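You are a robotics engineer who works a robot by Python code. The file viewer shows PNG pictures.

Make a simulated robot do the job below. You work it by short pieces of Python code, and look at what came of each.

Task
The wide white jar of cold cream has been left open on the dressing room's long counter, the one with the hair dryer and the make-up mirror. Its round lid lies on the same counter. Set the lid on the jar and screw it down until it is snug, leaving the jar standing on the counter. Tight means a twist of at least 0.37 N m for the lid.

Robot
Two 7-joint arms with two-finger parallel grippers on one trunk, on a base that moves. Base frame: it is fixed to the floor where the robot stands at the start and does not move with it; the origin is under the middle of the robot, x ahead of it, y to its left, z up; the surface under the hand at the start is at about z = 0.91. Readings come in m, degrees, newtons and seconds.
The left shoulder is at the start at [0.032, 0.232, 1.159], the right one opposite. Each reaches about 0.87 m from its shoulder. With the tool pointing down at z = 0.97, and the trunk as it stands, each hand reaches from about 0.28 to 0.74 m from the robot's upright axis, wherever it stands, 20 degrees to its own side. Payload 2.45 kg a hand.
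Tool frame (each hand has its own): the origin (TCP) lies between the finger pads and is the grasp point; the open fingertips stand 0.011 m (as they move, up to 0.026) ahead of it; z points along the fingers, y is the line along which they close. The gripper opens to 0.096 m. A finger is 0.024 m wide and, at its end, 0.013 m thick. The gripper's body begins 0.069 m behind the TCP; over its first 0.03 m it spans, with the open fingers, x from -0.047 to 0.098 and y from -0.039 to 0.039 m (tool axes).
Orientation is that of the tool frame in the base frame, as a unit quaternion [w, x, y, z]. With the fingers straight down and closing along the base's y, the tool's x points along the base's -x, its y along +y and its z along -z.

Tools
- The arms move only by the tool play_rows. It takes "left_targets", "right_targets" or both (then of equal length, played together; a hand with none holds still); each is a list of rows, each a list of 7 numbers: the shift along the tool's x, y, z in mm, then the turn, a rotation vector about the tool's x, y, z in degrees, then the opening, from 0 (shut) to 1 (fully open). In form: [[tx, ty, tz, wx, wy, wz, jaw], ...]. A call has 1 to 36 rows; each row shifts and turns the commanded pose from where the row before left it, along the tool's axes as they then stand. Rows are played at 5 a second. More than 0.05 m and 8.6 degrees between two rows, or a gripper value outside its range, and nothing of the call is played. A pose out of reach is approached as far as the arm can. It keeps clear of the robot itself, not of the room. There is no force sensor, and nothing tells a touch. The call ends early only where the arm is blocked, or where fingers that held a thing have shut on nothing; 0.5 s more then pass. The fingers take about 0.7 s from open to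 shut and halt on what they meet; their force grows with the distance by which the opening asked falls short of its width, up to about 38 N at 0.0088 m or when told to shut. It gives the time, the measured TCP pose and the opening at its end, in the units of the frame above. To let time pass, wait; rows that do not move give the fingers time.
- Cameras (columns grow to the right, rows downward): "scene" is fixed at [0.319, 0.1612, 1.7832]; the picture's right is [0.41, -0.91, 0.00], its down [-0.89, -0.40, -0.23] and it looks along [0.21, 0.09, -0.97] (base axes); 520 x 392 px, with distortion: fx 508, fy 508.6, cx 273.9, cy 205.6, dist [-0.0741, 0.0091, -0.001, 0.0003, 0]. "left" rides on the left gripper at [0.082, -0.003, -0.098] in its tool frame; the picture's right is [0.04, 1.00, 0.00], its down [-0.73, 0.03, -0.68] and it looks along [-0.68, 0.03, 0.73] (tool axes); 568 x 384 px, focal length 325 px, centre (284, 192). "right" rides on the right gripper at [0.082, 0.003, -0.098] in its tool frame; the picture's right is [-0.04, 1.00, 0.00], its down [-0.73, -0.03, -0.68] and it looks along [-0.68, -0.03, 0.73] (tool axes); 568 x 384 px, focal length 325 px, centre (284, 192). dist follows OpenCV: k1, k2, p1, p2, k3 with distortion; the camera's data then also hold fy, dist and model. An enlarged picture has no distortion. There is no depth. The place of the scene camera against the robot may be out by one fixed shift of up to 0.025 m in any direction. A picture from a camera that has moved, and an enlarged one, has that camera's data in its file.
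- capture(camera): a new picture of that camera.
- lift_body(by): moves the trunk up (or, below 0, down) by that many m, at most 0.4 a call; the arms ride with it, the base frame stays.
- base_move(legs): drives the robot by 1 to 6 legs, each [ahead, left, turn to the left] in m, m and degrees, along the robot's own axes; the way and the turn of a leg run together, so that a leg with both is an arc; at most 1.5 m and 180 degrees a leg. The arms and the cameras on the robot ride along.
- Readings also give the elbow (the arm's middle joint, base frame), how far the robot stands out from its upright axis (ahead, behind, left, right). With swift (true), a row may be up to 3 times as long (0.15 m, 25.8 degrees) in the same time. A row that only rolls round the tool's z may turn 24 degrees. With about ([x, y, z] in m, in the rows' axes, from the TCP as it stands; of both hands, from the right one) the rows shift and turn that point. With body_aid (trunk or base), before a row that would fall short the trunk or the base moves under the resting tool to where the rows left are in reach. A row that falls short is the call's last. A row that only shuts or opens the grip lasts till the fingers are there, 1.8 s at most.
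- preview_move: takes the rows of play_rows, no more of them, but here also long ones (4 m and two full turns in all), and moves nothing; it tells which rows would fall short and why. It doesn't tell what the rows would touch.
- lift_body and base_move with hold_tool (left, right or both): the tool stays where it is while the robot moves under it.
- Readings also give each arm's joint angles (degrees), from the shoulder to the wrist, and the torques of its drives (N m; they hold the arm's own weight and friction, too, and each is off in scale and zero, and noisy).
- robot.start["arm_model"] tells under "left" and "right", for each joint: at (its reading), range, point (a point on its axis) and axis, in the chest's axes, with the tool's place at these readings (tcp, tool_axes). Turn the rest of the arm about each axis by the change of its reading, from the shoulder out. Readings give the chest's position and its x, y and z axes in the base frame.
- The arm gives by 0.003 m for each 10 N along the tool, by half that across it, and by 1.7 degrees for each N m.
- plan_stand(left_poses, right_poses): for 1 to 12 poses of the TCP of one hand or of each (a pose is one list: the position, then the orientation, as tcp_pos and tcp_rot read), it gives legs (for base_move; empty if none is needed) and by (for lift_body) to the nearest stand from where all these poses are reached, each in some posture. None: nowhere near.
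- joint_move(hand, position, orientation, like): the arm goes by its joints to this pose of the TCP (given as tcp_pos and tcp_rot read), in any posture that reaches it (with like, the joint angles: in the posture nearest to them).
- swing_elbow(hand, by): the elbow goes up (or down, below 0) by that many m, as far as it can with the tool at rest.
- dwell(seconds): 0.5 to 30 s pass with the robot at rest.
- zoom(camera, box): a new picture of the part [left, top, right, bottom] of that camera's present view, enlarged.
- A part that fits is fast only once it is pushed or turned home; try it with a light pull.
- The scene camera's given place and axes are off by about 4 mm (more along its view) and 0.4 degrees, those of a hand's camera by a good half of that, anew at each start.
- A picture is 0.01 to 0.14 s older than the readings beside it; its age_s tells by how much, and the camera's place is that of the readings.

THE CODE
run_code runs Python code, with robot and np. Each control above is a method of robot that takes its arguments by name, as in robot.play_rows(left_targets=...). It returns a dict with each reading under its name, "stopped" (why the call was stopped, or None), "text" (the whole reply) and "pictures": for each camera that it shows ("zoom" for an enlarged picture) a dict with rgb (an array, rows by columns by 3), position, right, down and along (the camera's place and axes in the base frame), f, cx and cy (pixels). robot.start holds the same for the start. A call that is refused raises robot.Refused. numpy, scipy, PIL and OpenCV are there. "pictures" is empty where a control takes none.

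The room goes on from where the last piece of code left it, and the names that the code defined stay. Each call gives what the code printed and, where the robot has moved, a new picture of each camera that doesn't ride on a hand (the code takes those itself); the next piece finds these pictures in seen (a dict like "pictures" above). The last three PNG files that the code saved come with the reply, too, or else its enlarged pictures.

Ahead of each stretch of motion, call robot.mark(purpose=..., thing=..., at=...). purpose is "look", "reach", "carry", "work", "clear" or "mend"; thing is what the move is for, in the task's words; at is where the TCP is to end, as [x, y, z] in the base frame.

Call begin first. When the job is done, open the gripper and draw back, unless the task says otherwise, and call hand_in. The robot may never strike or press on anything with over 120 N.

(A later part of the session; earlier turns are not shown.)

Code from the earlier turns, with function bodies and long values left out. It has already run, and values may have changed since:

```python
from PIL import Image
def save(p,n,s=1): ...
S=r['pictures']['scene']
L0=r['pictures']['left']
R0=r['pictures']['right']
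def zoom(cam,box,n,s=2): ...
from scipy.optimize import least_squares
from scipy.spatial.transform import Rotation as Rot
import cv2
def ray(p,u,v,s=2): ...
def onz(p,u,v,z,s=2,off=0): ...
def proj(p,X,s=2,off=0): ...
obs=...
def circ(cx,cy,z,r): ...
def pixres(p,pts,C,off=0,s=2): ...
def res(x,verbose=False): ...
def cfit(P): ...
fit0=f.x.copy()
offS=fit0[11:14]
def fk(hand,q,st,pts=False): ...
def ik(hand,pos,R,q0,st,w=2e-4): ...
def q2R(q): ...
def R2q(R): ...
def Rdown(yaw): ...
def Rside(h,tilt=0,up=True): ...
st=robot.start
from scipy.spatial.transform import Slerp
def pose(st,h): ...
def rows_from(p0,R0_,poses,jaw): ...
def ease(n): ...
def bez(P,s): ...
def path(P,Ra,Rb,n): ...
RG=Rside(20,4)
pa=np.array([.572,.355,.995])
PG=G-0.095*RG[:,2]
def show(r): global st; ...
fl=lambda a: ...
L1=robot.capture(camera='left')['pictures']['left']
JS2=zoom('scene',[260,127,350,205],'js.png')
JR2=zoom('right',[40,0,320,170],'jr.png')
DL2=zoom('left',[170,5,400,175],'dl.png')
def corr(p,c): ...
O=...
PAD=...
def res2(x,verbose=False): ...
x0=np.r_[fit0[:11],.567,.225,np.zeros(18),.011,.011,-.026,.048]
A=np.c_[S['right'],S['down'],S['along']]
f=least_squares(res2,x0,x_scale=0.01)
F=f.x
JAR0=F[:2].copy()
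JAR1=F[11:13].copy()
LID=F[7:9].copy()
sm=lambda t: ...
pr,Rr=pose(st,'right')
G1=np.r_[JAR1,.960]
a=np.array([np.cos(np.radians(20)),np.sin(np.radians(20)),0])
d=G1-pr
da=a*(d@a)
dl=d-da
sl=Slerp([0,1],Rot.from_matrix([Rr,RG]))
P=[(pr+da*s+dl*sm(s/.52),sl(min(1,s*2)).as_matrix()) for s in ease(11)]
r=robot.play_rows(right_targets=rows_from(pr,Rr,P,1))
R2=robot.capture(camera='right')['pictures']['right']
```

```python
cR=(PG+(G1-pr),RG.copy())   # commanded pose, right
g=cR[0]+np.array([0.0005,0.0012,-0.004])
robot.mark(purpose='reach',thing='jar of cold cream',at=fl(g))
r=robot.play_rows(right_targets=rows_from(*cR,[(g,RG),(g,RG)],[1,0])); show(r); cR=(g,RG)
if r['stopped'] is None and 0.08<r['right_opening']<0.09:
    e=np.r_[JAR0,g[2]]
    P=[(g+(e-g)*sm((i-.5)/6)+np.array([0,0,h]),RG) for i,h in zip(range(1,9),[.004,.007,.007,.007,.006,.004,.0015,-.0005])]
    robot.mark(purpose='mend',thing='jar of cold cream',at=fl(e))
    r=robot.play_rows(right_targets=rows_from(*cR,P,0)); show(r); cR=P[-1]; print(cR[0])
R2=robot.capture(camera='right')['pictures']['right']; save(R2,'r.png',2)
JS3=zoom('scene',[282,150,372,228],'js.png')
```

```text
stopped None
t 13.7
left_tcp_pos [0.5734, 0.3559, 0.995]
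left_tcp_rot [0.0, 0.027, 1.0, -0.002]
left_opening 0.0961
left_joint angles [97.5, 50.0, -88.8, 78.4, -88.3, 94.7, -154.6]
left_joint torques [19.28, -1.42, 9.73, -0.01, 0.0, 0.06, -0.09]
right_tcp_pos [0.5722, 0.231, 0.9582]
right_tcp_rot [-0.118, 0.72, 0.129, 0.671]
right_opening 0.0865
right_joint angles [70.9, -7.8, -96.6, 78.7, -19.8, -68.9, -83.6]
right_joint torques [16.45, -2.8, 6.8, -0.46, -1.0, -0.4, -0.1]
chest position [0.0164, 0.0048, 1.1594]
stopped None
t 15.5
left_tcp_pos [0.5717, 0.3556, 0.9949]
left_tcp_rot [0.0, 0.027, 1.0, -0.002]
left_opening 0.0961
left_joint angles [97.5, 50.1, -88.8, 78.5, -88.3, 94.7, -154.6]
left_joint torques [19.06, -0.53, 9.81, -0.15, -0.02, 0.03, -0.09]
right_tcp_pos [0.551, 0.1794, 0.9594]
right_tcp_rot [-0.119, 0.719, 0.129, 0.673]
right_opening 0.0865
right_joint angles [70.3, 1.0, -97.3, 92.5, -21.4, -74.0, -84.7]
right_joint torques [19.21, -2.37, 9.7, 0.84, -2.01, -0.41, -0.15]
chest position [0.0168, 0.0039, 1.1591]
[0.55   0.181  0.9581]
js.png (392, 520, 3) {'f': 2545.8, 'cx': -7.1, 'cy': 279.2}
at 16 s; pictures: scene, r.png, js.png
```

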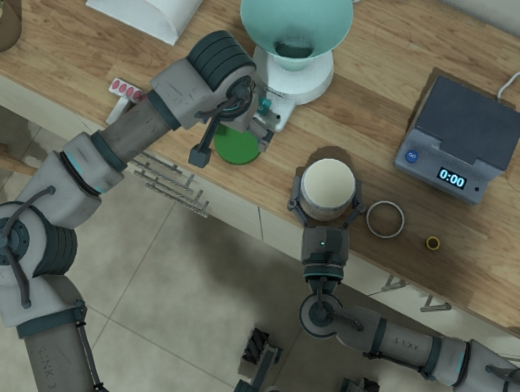

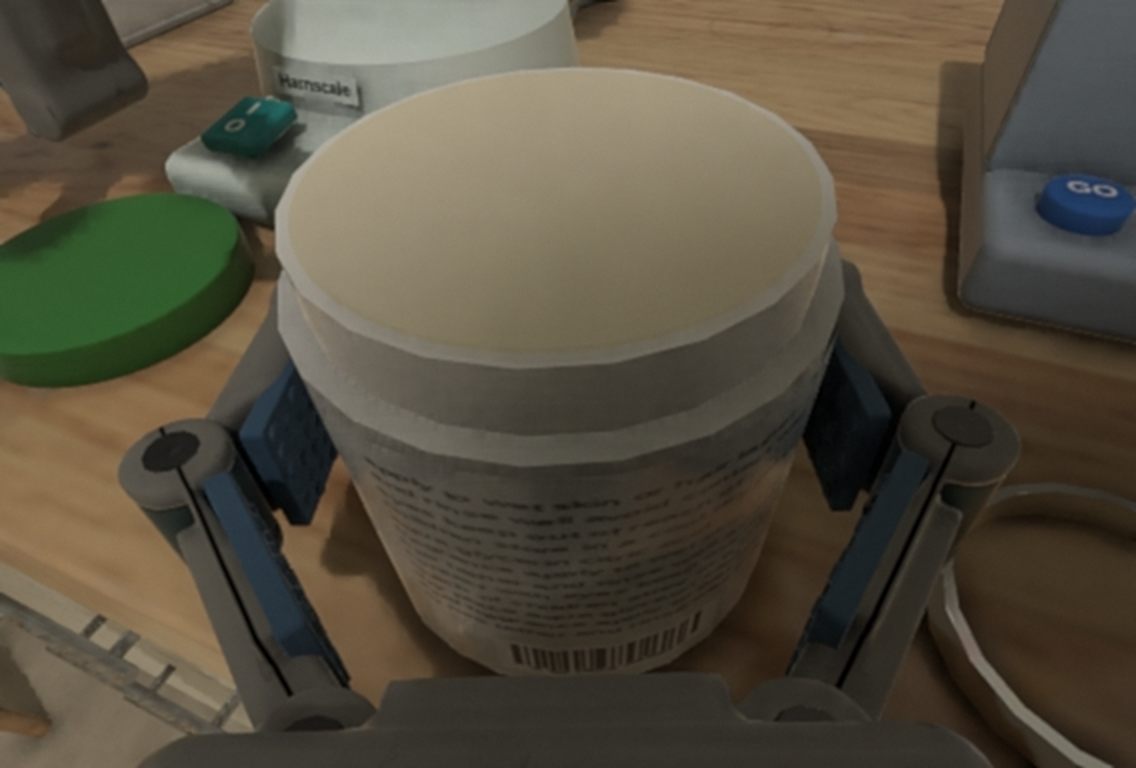

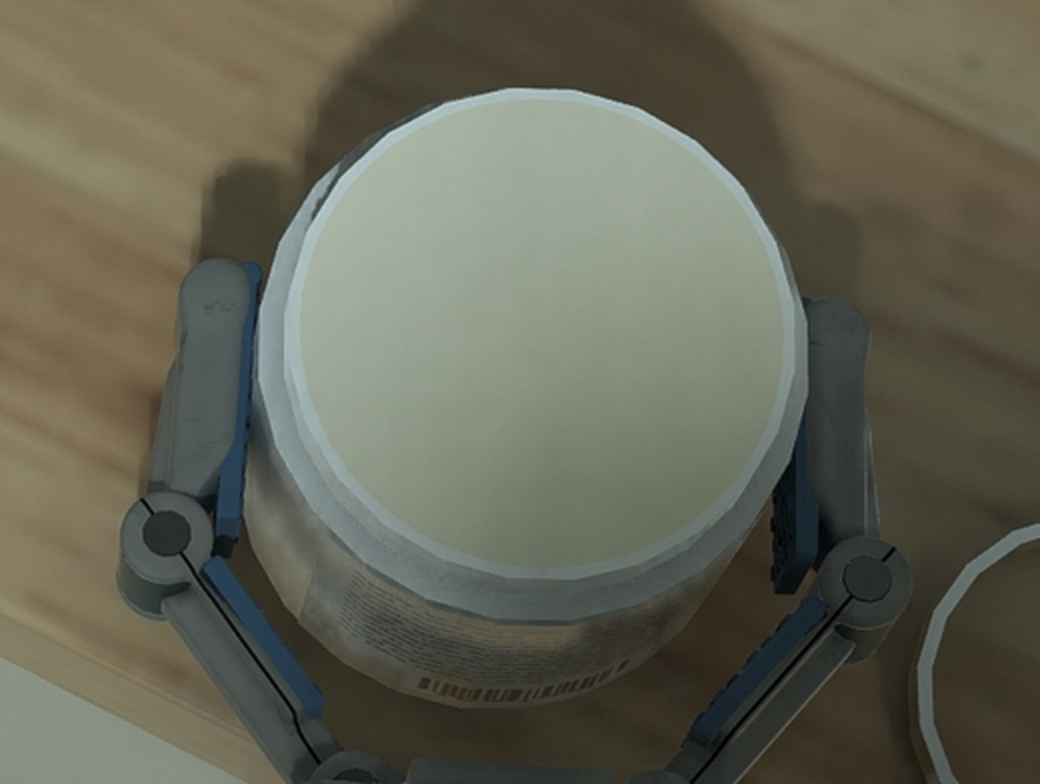

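```python
cL=(pa.copy(),Rdown(-3)); gl=np.r_[LID-[0,.0004],.929]
n=7; d=gl-pa
P=[(pa+np.r_[d[:2]*sm(s/.6),d[2]*s],Rdown(-3)) for s in ease(n)]
Q=[(cR[0]+np.array([0,0,-.0015])*s,RG) for s in ease(n)]
robot.mark(purpose='reach',thing='lid',at=fl(gl))
r=robot.play_rows(left_targets=rows_from(*cL,P,1),right_targets=rows_from(*cR,Q,0)); show(r); cL=P[-1]; cR=Q[-1]
L2=robot.capture(camera='left')['pictures']['left']; save(L2,'l.png',2)
Z=zoom('right',[0,60,200,220],'zr.png')
```

```text
stopped None
t 17.3
left_tcp_pos [0.5778, 0.3553, 0.9294]
left_tcp_rot [0.0, 0.027, 1.0, -0.002]
left_opening 0.0961
left_joint angles [91.2, 49.2, -90.1, 76.6, -91.0, 87.9, -155.7]
left_joint torques [19.56, 0.54, 9.81, 0.37, -0.02, -0.03, -0.07]
right_tcp_pos [0.5501, 0.1805, 0.9589]
right_tcp_rot [-0.119, 0.721, 0.129, 0.671]
right_opening 0.0865
right_joint angles [70.4, 0.9, -97.2, 92.2, -20.9, -73.7, -84.9]
right_joint torques [16.97, -2.68, 7.35, -0.12, -1.1, 0.1, -0.09]
chest position [0.0161, 0.0038, 1.1603]
zr.png (384, 568, 3) {'f': 780.3, 'cx': 681.6, 'cy': 316.8}
at 17 s; pictures: scene, l.png, zr.png
```

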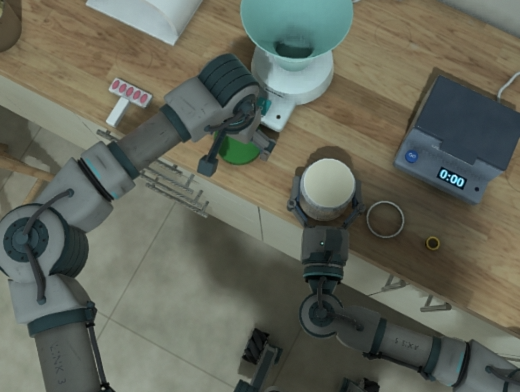

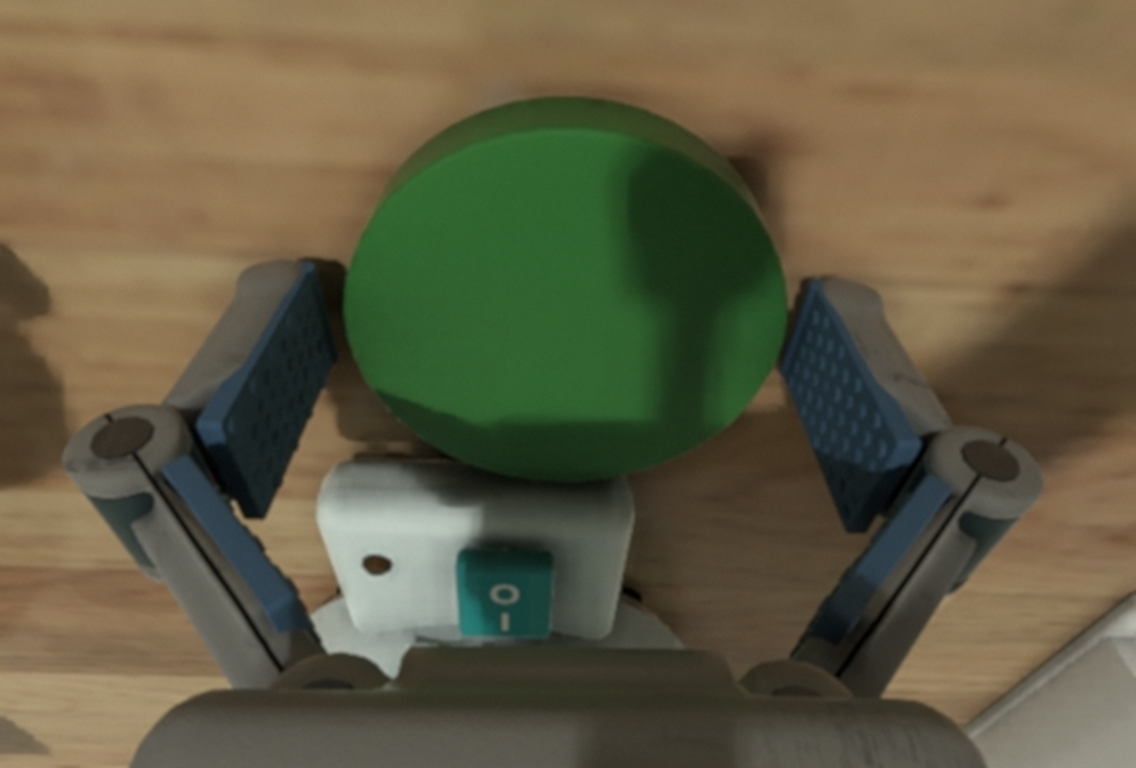

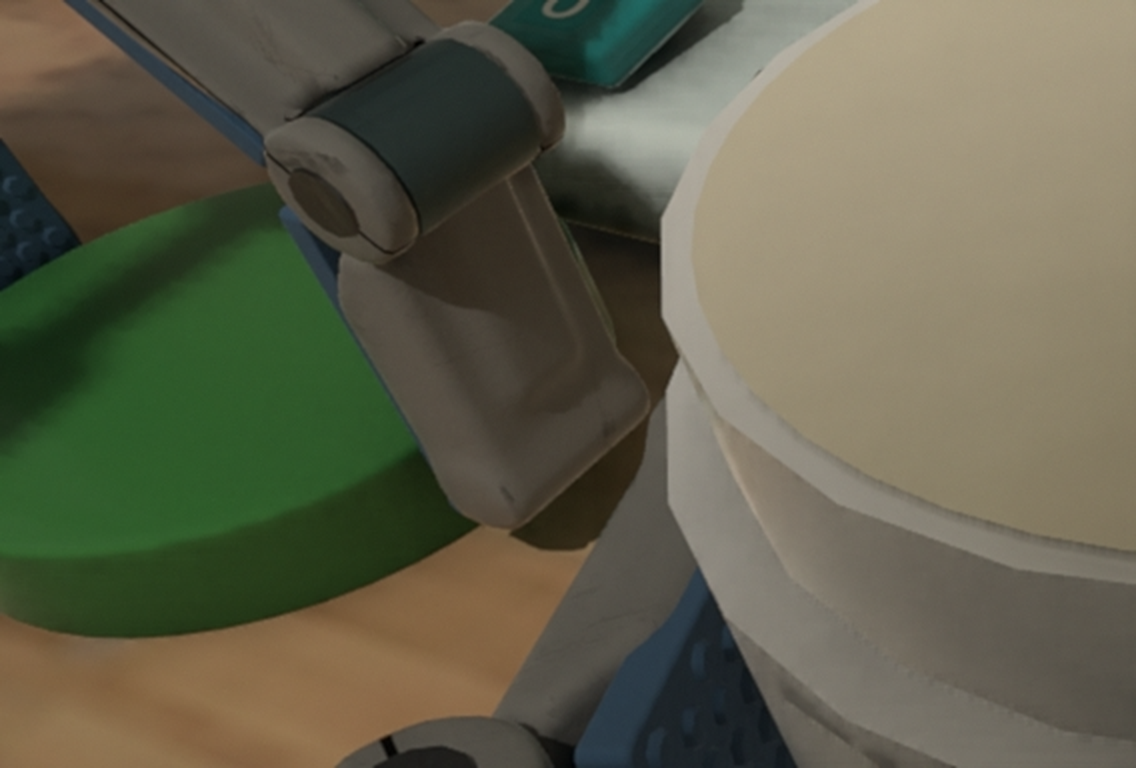

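```python
pt=[(343,305),(360,245),(410,182),(480,142),(560,128),(640,138),(715,180),(768,245),(788,315),(770,385),(720,437),(640,473),(570,482),(490,472),(410,429),(360,372)]
pb=[(565,96),(500,106),(440,135),(400,172),(630,105),(690,133),(735,175)]
O+=[('lt',1,L2,pt),('lb',1,L2,pb)]
f=least_squares(res2,F,x_scale=0.01); F=f.x; print(F[:13]); print(F[13:31].reshape(3,6)); print(F[31:]); CC=F[13:31].reshape(3,6)
p=corr(L2,CC[1])
for z in(.922,.924,.926): print(z,cfit([onz(p,u,v,z) for u,v in pt]))
print(pose(st,'left'))
top3=[(510,88),(575,90),(638,108),(696,141),(744,187),(779,244),(795,306),(793,371),(775,433),(740,489),(284,315),(298,252),(330,190),(380,138),(440,105),(289,380),(310,440),(348,496),(397,540),(456,568),(520,579),(584,577),(645,560),(697,529)]
print('jar',cfit([onz(corr(JS3,CC[0]),u,v,F[3]) for u,v in top3]))
```

```text
[0.5508 0.1813 0.9103 0.9966 0.984  0.0398 0.0436 0.5823 0.3567 0.0136 0.0435 0.5729 0.2299]
[[-0.0066 -0.005   0.0235 -0.0068 -0.0041  0.0018]
 [ 0.0015  0.0003  0.0015 -0.0033  0.0037  0.0011]
 [ 0.0005  0.0004  0.0054  0.0069  0.0008  0.0076]]
[ 0.0109  0.0081 -0.0335  0.0478]
0.922 [0.5841 0.3571 0.0443 0.0005]
0.924 [0.5824 0.3571 0.0434 0.0005]
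0.926 [0.5808 0.3571 0.0425 0.0005]
(array([0.5778, 0.3553, 0.9294]), array([[-0.9985,  0.054 , -0.0001],
       [ 0.054 ,  0.9985, -0.004 ],
       [-0.0001, -0.004 , -1.    ]]))
jar [0.5516 0.181  0.0398 0.0002]
at 17 s; pictures: none, as the robot has not moved
```

```python
LID=np.array([.5823,.3569]); Z0=F[2]
g=cL[0]+np.array([.0038,.0013,-.0012])
robot.mark(purpose='reach',thing='lid',at=[.5823,.3569,.928])
r=robot.play_rows(left_targets=rows_from(*cL,[(g,cL[1])],1)); cL=(g,cL[1]); show(r)
err=np.array(r['left_tcp_pos'])-np.r_[LID,.928]; print(err)
if np.abs(err).max()<.0016:
    r=robot.play_rows(left_targets=[[0,0,0,0,0,0,0]]); show(r)
L3=robot.capture(camera='left')['pictures']['left']; save(L3,'l.png',2)
Z=zoom('right',[0,60,200,220],'zr.png')
```

```text
stopped None
t 17.9
left_tcp_pos [0.5835, 0.3583, 0.928]
left_tcp_rot [0.0, 0.027, 1.0, -0.002]
left_opening 0.0961
left_joint angles [91.1, 48.6, -90.0, 75.2, -91.0, 87.9, -156.5]
left_joint torques [20.05, 0.63, 9.67, 0.23, -0.07, 0.01, -0.11]
right_tcp_pos [0.5501, 0.1805, 0.9589]
right_tcp_rot [-0.118, 0.721, 0.129, 0.67]
right_opening 0.0865
right_joint angles [70.4, 0.8, -97.2, 92.2, -20.9, -73.7, -84.9]
right_joint torques [16.83, -2.62, 7.43, 0.11, -1.26, 0.13, -0.03]
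chest position [0.0161, 0.0038, 1.1603]
[0.0012 0.0014 0.    ]
stopped None
t 19.0
left_tcp_pos [0.5827, 0.3583, 0.9284]
left_tcp_rot [0.0, 0.028, 1.0, -0.003]
left_opening 0.0876
left_joint angles [91.1, 48.7, -89.9, 75.2, -90.9, 87.9, -156.6]
left_joint torques [18.19, 0.2, 9.15, 0.22, 0.29, 0.0, -0.1]
right_tcp_pos [0.5501, 0.1806, 0.9589]
right_tcp_rot [-0.118, 0.721, 0.129, 0.67]
right_opening 0.0865
right_joint angles [70.4, 0.8, -97.2, 92.2, -20.9, -73.7, -84.9]
right_joint torques [16.65, -2.78, 7.1, 0.11, -1.14, -0.03, -0.09]
chest position [0.0158, 0.0036, 1.1603]
zr.png (384, 568, 3) {'f': 780.3, 'cx': 681.6, 'cy': 316.8}
at 19 s; pictures: scene, l.png, zr.png
```

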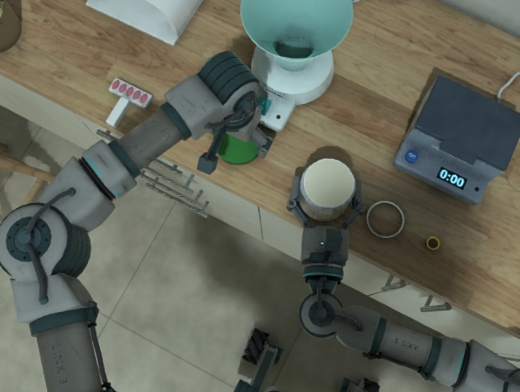

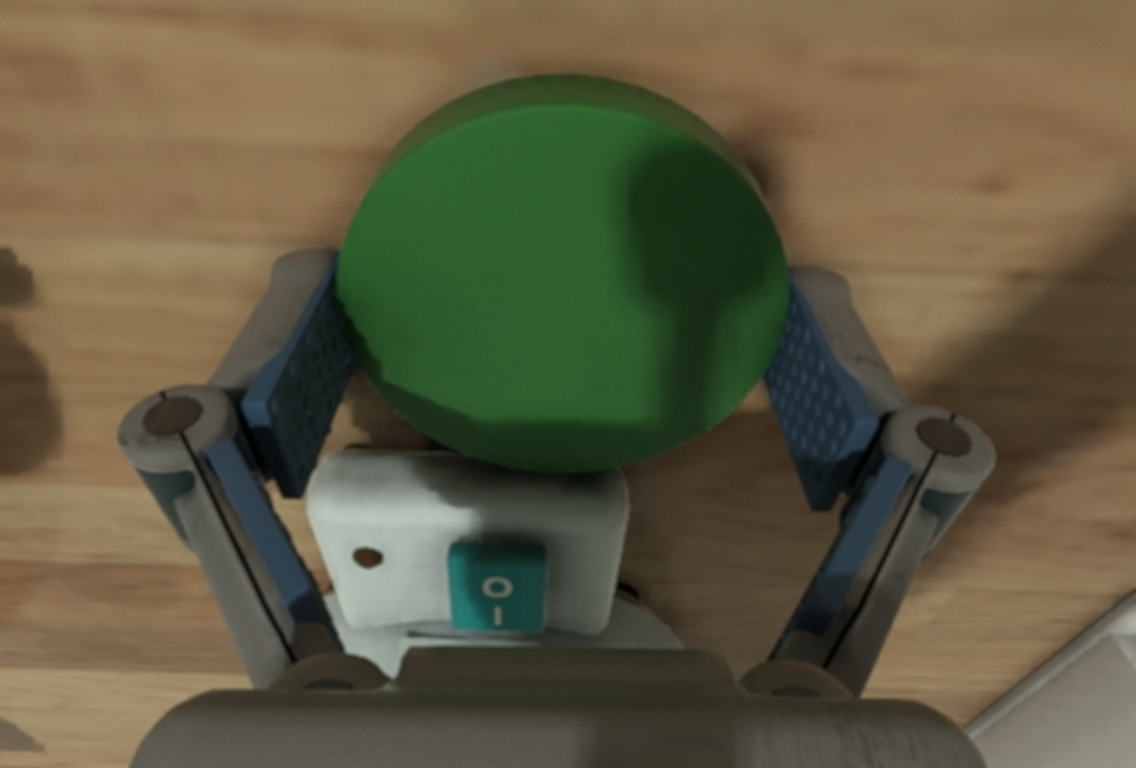

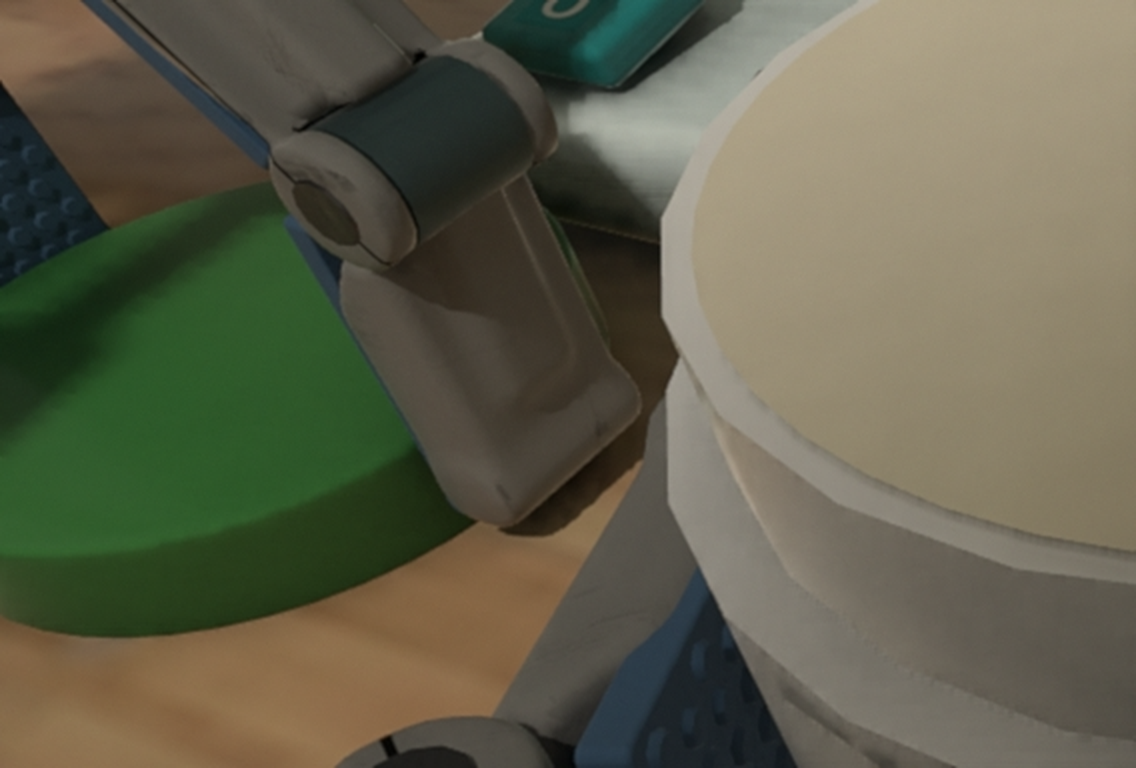

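```python
JAR=np.array([.5516,.181]); YAW=286
p0=cL[0]; pe=np.r_[JAR,1.023]; n=35
P=[]
dy=np.r_[4,7,np.full(n-3,8.5),8.5]; dy*= (YAW+3)/dy.sum()
if dy.max()>8.55:
    n=36; dy=np.r_[4,7,np.full(n-3,8.5),6]; dy*=(YAW+3)/dy.sum()
yw=-3+np.cumsum(dy)
for i in range(1,n+1):
    z=p0[2]+(1.042-p0[2])*sm(i/12)+(pe[2]-1.042)*sm((i-25)/(n-25))
    x=p0[0]+(pe[0]-p0[0])*sm(i/14); y=p0[1]+(pe[1]-p0[1])*sm((i-5)/22)
    P.append((np.array([x,y,z]),Rdown(yw[i-1])))
rows=rows_from(*cL,P,0)
pv=robot.preview_move(left_targets=rows); print(pv['text'])
if 'short' not in pv['text'].split('\n')[0] or 'no row' in pv['text']:
    robot.mark(purpose='carry',thing='lid',at=fl(pe))
    r=robot.play_rows(left_targets=rows); show(r); cL=P[-1]
    L4=robot.capture(camera='left')['pictures']['left']; save(L4,'l.png',2)
    R4=robot.capture(camera='right')['pictures']['right']; save(R4,'r.png',2)
```

```text
every row is in reach
stopped None
t 26.4
left_tcp_pos [0.5512, 0.1822, 1.0245]
left_tcp_rot [0.001, 0.601, 0.799, -0.001]
left_opening 0.0876
left_joint angles [104.5, 35.4, -94.3, 86.4, -81.1, 92.7, 157.1]
left_joint torques [20.49, -1.4, 10.23, -1.31, 0.03, 0.05, -0.1]
right_tcp_pos [0.5501, 0.1808, 0.9589]
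right_tcp_rot [-0.117, 0.721, 0.128, 0.671]
right_opening 0.0865
right_joint angles [70.5, 0.7, -97.1, 92.2, -20.8, -73.8, -85.0]
right_joint torques [16.34, -1.97, 6.91, 0.14, -0.95, -0.16, -0.11]
chest position [0.0171, 0.0022, 1.1584]
at 26 s; pictures: scene, l.png, r.png
```

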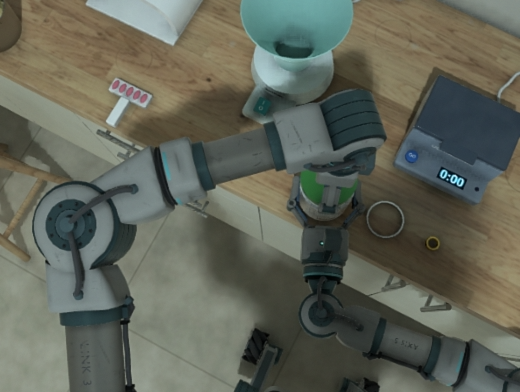

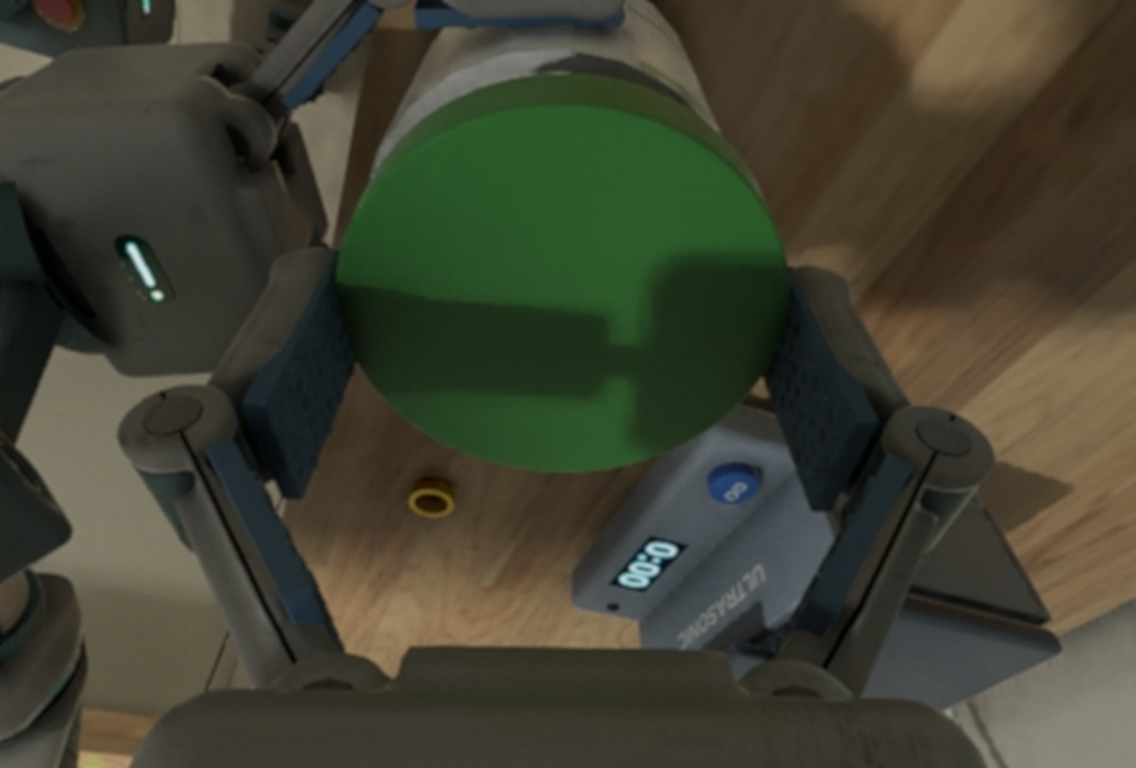

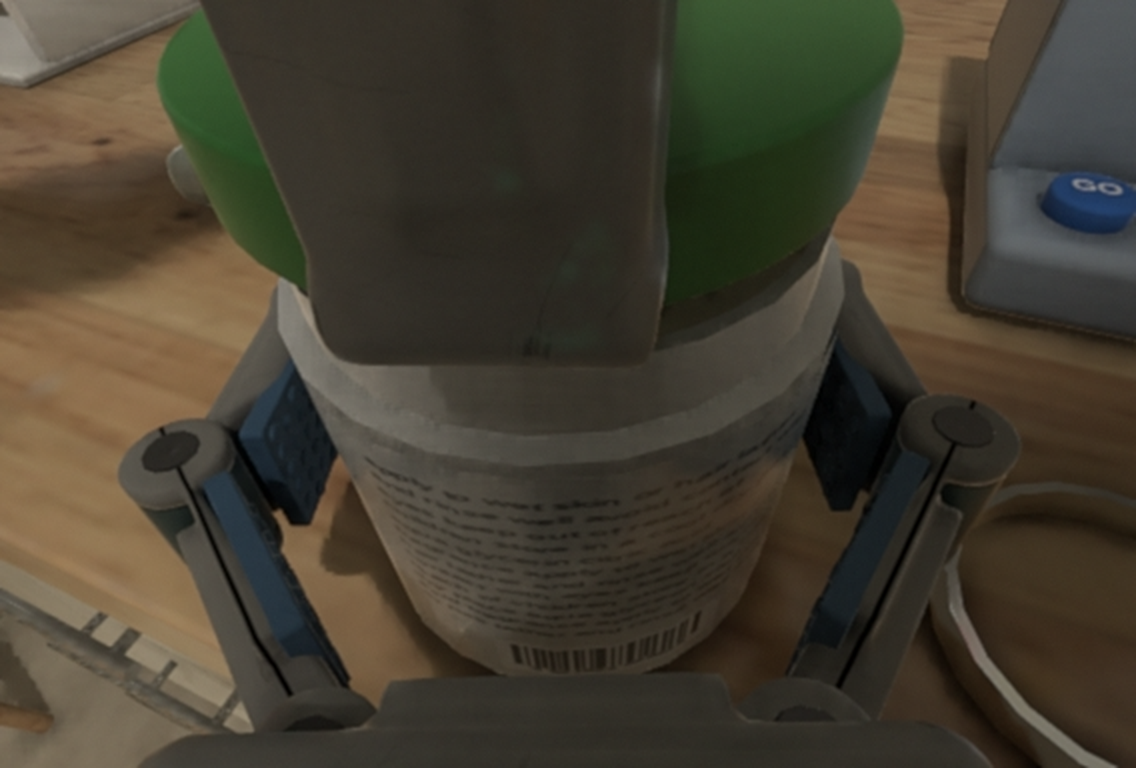

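```python
pr4=corr(R4,CC[2]); pl4=corr(L4,CC[1]); pr2=corr(R2,CC[2])
jt=[(276,215),(280,262),(305,303),(360,336),(440,360),(530,367),(625,360),(720,335),(790,293),(828,245),(835,195),(815,150),(765,110),(700,82),(620,68),(530,69),(440,88),(360,120),(305,165)]
js=[(278,330),(305,385),(355,424),(430,455),(530,466),(630,460),(720,430),(790,380),(832,320),(843,270)]
lt=[(158,72),(165,110),(200,143),(255,170),(170,40),(700,168),(780,143),(850,108),(895,62),(903,30)]
lb=[(225,228),(255,260),(300,287),(680,301),(750,279),(810,243),(845,205)]
print('jar top (R2)',cfit([onz(pr2,u,v,F[3]) for u,v in jt]))
def fitc(sets,x0):
    def rr(x): return np.concatenate([pixres(p,pts,circ(x[0],x[1],x[2]+dz,r_)) for p,pts,dz,r_ in sets])
    f=least_squares(rr,x0,x_scale=.01); return f.x,np.round(np.std(f.fun),1)
print('jar by right',fitc([(pr4,jt,0,.0399),(pr4,js,-.0126,.0436)],[.551,.181,.997]))
print('lid bottom by right',fitc([(pr4,lt,.0135,.0438),(pr4,lb,0,.0438)],[.551,.181,1.006]))
Lt=[(337,280),(355,220),(405,158),(480,116),(560,103),(640,113),(715,153),(770,220),(791,290),(772,365),(720,422),(640,462),(570,472),(490,462),(410,419),(355,355)]
Lb=[(565,73),(500,82),(440,109),(395,147),(630,81),(690,108),(740,153)]
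print('lid bottom by left',fitc([(pl4,Lt,.0135,.0438),(pl4,Lb,0,.0438)],[.551,.181,1.006]))
ZL4=zoom('left',[165,0,405,130],'zl.png')
im=cv2.resize(ZL4['rgb'].astype(np.uint8),None,fx=2,fy=2,interpolation=cv2.INTER_CUBIC)
for z,r_ in((F[4],.0436),(F[4],.0399)):
    for q in proj(corr(ZL4,CC[1]),circ(*JAR,z,r_)[::10]): cv2.circle(im,tuple(int(round(a)) for a in q),1,(255,0,0),-1)
Image.fromarray(im).save('zl.png')
Z=zoom('scene',[282,150,372,228],'js.png')
```

```text
jar top (R2) [0.5492 0.1795 0.0395 0.0005]
jar by right (array([0.5502, 0.181 , 0.9967]), np.float64(3.1))
lid bottom by right (array([0.5517, 0.1833, 1.0046]), np.float64(3.0))
lid bottom by left (array([0.5523, 0.1824, 1.0041]), np.float64(2.4))
zl.png (384, 568, 3) {'f': 769.4, 'cx': 281.6, 'cy': 454.4}
js.png (392, 520, 3) {'f': 2545.8, 'cx': -7.1, 'cy': 279.2}
at 26 s; pictures: zl.png, js.png
```

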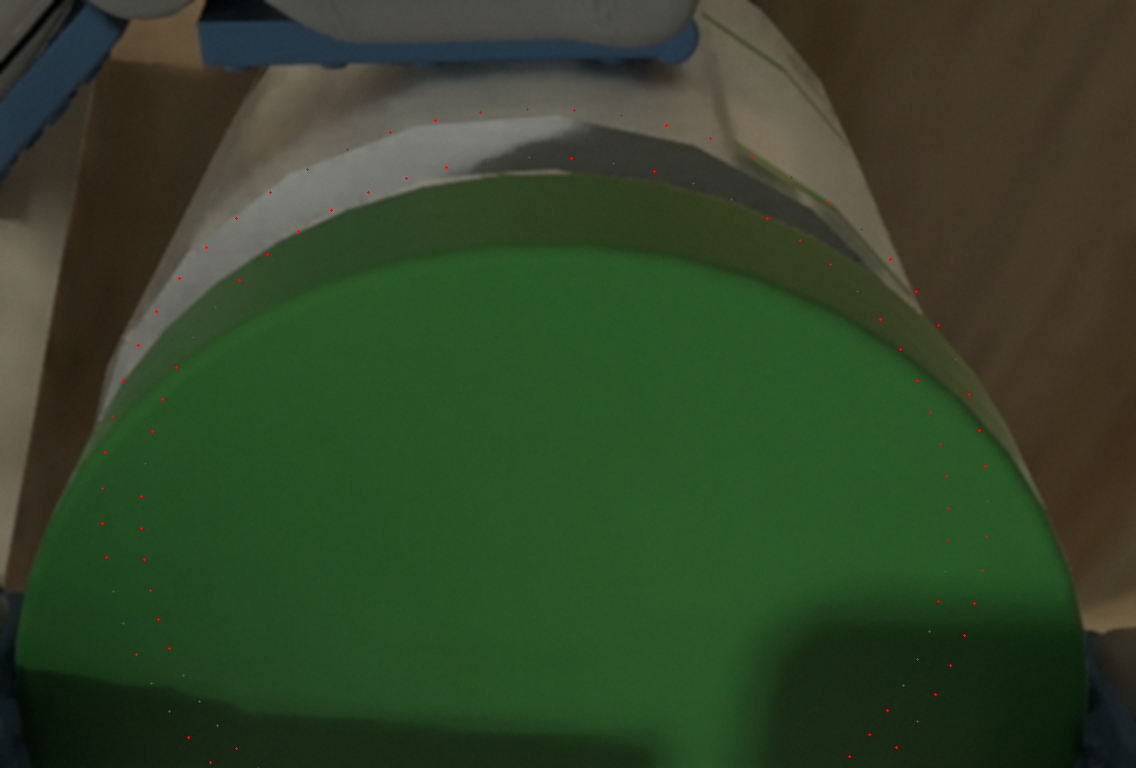

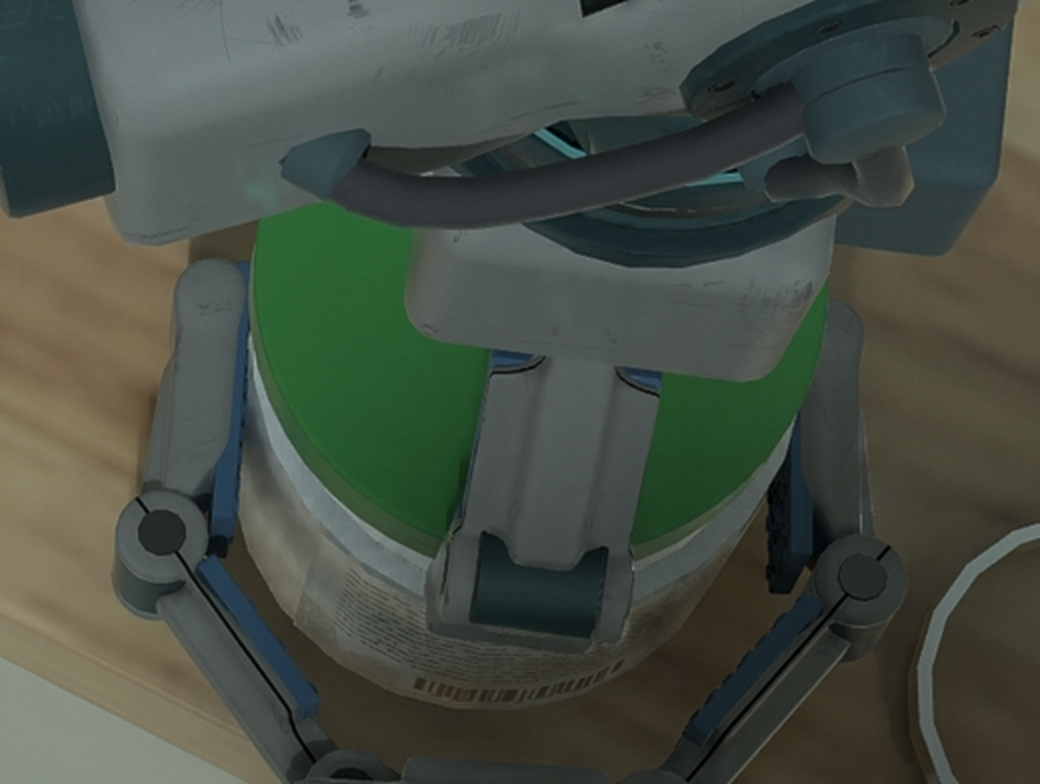

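```python
TG=np.array([.5496,.1799])
def brief(r):
    global st; st=r
    R=q2R(r['left_tcp_rot']); yaw=np.degrees(np.arctan2(-R[1,0],-R[0,0]))
    print(r['stopped'],'t',r['t'],'L',r['left_tcp_pos'],'yaw %.1f'%yaw,'z-axis',R[:2,2],'op',r['left_opening'],'q7',r['left_joint angles'][6],'tau',r['left_joint torques'],'| R',r['right_tcp_pos'],r['right_tcp_rot'],r['right_joint torques'])
robot.mark(purpose='carry',thing='lid',at=[*fl(TG),1.008])
a=cL[0]+np.array([-.0014,-.0016,-.003]); b=a+np.array([-.0002,-.0002,-.003])
r=robot.play_rows(left_targets=rows_from(*cL,[(a,cL[1]),(b,cL[1])],0)); cL=(b,cL[1]); brief(r)
e=TG-np.array(r['left_tcp_pos'][:2]); print(e)
P=[(b+np.r_[e*.6,dz],cL[1]) for dz in(-.002,-.005,-.008,-.010)]
r=robot.play_rows(left_targets=rows_from(*cL,P,0)); cL=P[-1]; brief(r); print(cL[0])
L5=robot.capture(camera='left')['pictures']['left']; save(L5,'l.png',2)
R5=robot.capture(camera='right')['pictures']['right']; save(R5,'r.png',2)
```

```text
None t 27.2 L [0.5501, 0.1792, 1.0175] yaw -74.1 z-axis [-0.0012 -0.0016] op 0.0876 q7 157.5 tau [20.16, -1.34, 9.98, -0.82, -0.06, 0.09, -0.07] | R [0.5501, 0.1808, 0.9589] [-0.118, 0.72, 0.129, 0.671] [16.08, -2.53, 7.03, -0.41, -1.14, -0.29, -0.03]
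[-0.0005  0.0007]
None t 28.2 L [0.5492, 0.1786, 1.0075] yaw -74.1 z-axis [-0.004 -0.002] op 0.0876 q7 157.5 tau [18.23, -0.8, 8.79, -0.86, -0.06, 0.12, -0.09] | R [0.5499, 0.181, 0.959] [-0.117, 0.721, 0.128, 0.671] [16.37, -1.66, 7.28, -0.09, -0.86, -0.22, -0.18]
[0.5497 0.1796 1.007 ]
at 28 s; pictures: scene, l.png, r.png
```

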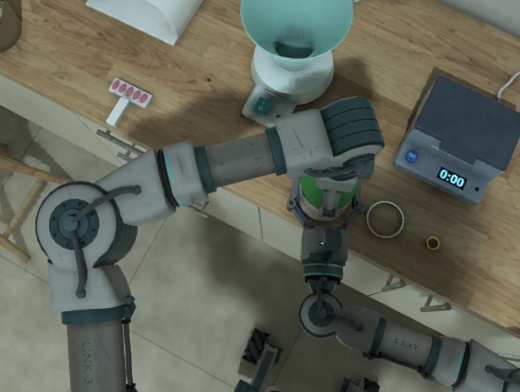

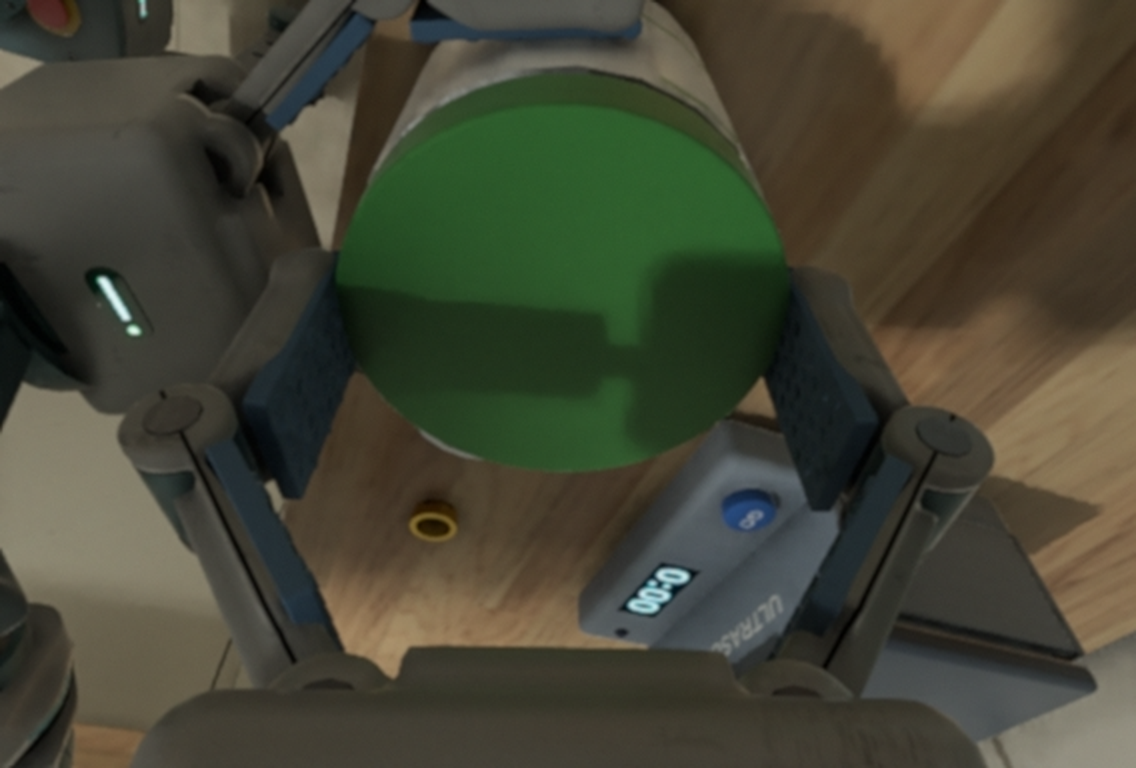

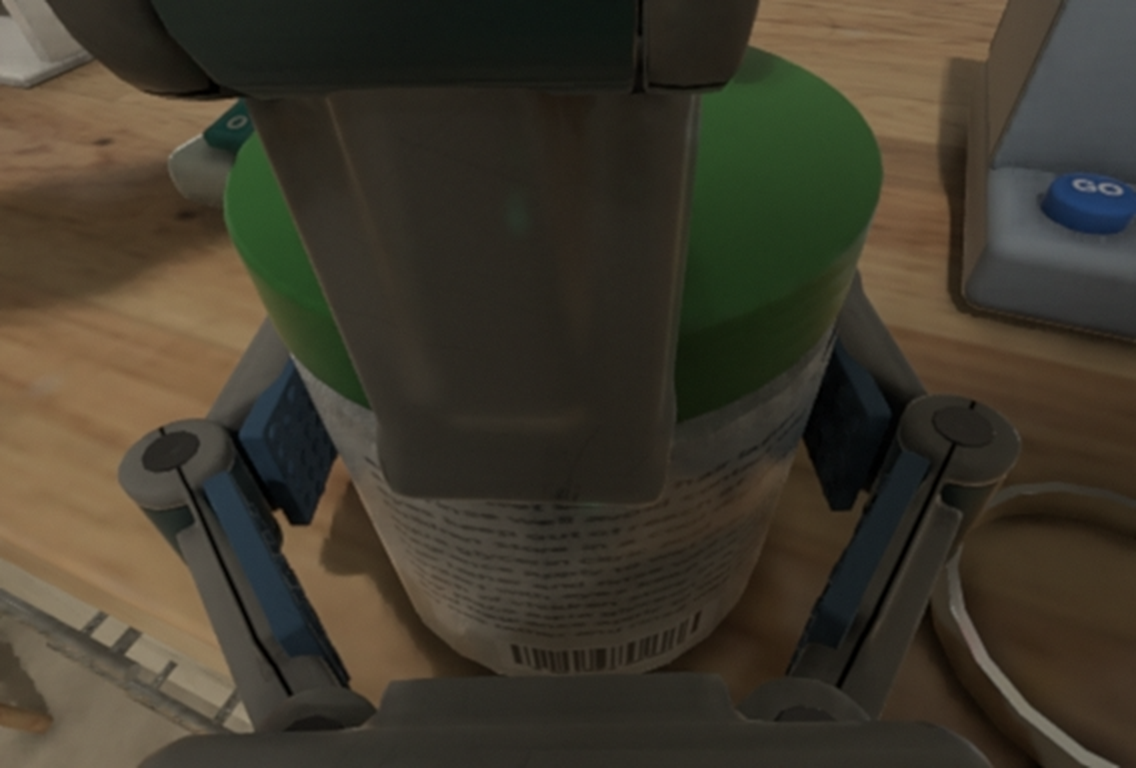

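```python
def lidfit(p):
    # green silhouette against the jar (lower edge) in the right camera
    im=p['rgb'].astype(float); g=(im[...,1]-im[...,0])/(im[...,1]+im[...,0]+1)
    out={}
    for u in range(160,410,10):
        c=g[:260,u-1:u+2].mean(1); idx=np.where(c>.2)[0]; idx=idx[im[idx,u,1]>im[idx,u,2]*1.3]
        if len(idx): 
            i=idx[-1]; out[u]=round(i+(c[i]-.2)/(c[i]-c[i+1]+1e-9),1)
    return out
print(lidfit(R5))
robot.mark(purpose='work',thing='lid',at=[*fl(TG),1.005])
yaw=YAW-6; a=cL[0]+np.array([0,.0005,-.002])
rows=rows_from(*cL,[(a,Rdown(yaw))],0)+[[0,0,0,0,0,d,0] for d in [14]+[20]*8]
r=robot.play_rows(left_targets=rows); yaw-=174; cL=(a,Rdown(yaw)); brief(r)
L6=robot.capture(camera='left')['pictures']['left']; save(L6,'l.png',2)
R6=robot.capture(camera='right')['pictures']['right']; save(R6,'r.png',2)
print(lidfit(R6))
```

```text
{160: np.float64(161.3), 170: np.float64(194.1), 180: np.float64(200.4), 280: np.float64(15.1), 290: np.float64(8.3), 300: np.float64(6.8), 310: np.float64(14.1), 340: np.float64(184.8), 350: np.float64(161.9), 360: np.float64(160.5), 370: np.float64(165.4), 380: np.float64(158.2), 390: np.float64(147.3), 400: np.float64(140.2)}
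None t 30.6 L [0.55, 0.1823, 1.0067] yaw 106.4 z-axis [0.004 0.002] op 0.0876 q7 -21.4 tau [17.93, -2.62, 9.51, 0.12, 0.35, -0.53, -0.13] | R [0.5504, 0.1801, 0.9589] [-0.116, 0.721, 0.126, 0.671] [15.97, -3.37, 6.79, 0.68, -0.78, 0.26, -0.18]
{330: np.float64(178.2), 340: np.float64(191.5), 350: np.float64(191.2), 360: np.float64(182.1), 370: np.float64(179.5), 380: np.float64(164.1), 390: np.float64(154.4), 400: np.float64(146.8)}
at 31 s; pictures: scene, l.png, r.png
```

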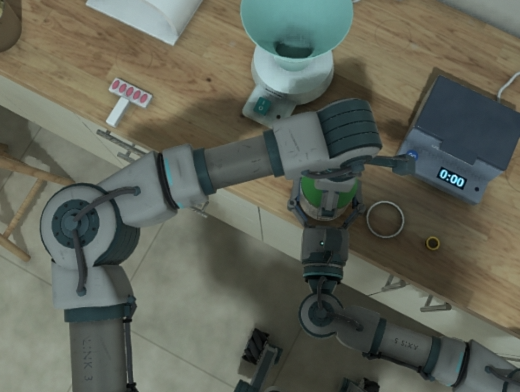

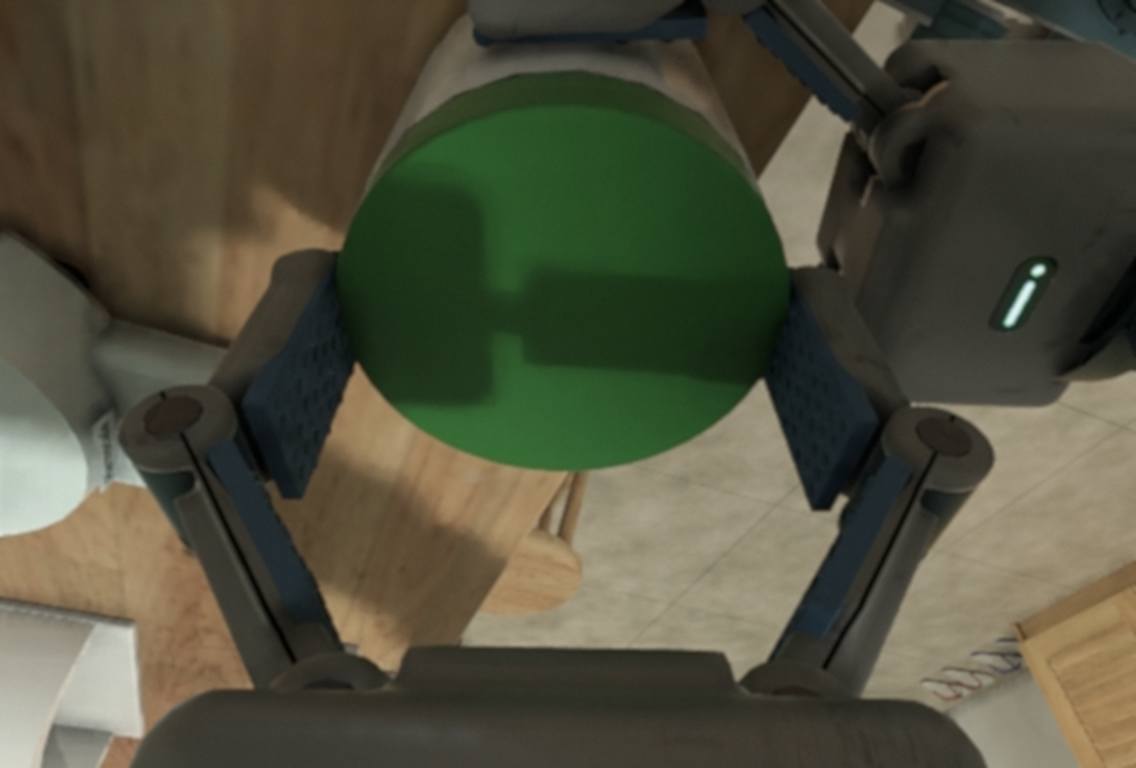

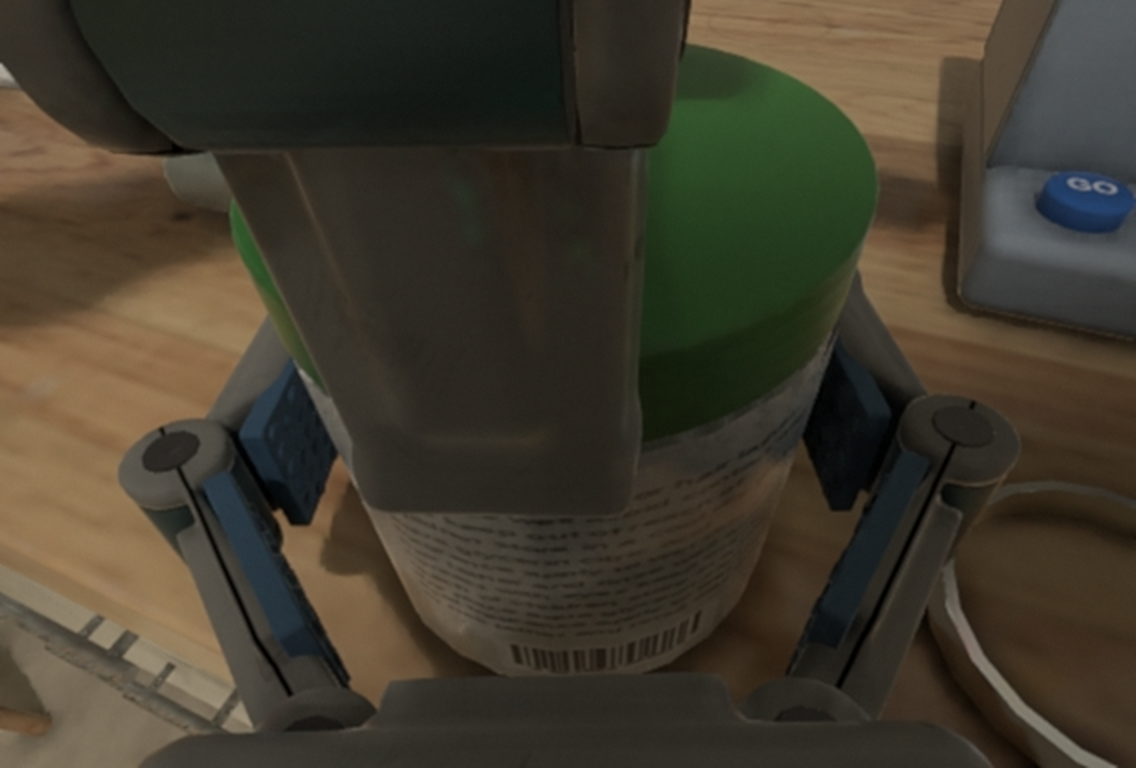

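```python
T0=-0.09
def twist(r): return -(r['left_joint torques'][6]-T0)
a=cL[0]+np.array([0,.0004,-.0007]); yaw-=8
r=robot.play_rows(left_targets=rows_from(*cL,[(a,Rdown(yaw))],0)+[[0,0,0,0,0,d,0] for d in (20,20)]); yaw-=40; cL=(a,Rdown(yaw)); brief(r)
while r['stopped'] is None and abs(twist(r))<0.25 and r['left_joint angles'][6]>-163:
    d=min(14,r['left_joint angles'][6]+168)
    r=robot.play_rows(left_targets=[[0,0,0,0,0,d,0]]); yaw-=d; cL=(a,Rdown(yaw)); print(yaw,end=' '); brief(r)
L7=robot.capture(camera='left')['pictures']['left']; save(L7,'l.png',2)
R7=robot.capture(camera='right')['pictures']['right']; save(R7,'r.png',2)
```

```text
None t 31.7 L [0.5505, 0.1815, 1.0059] yaw 58.3 z-axis [0.0045 0.0002] op 0.0876 q7 -69.9 tau [18.94, -1.31, 10.02, 0.4, 0.32, -0.3, -0.16] | R [0.5501, 0.1802, 0.9582] [-0.117, 0.721, 0.127, 0.671] [16.22, -2.3, 6.62, 0.45, -0.83, 0.26, -0.16]
44 None t 32.2 L [0.5502, 0.1812, 1.0054] yaw 44.6 z-axis [ 0.006 -0.004] op 0.0876 q7 -83.3 tau [18.75, -1.18, 9.72, 0.82, 0.77, 0.38, -0.17] | R [0.5494, 0.1806, 0.9591] [-0.117, 0.721, 0.127, 0.672] [16.19, -2.55, 7.18, -0.7, -0.85, -0.04, -0.1]
30 None t 32.7 L [0.5504, 0.1808, 1.0051] yaw 31.1 z-axis [ 0.0049 -0.0028] op 0.0876 q7 -96.9 tau [18.24, -1.42, 8.32, 0.72, 0.35, 0.66, -0.46] | R [0.5493, 0.1805, 0.959] [-0.114, 0.721, 0.124, 0.673] [16.18, -2.18, 7.33, -0.56, -0.89, 0.08, -0.16]
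at 33 s; pictures: scene, l.png, r.png
```

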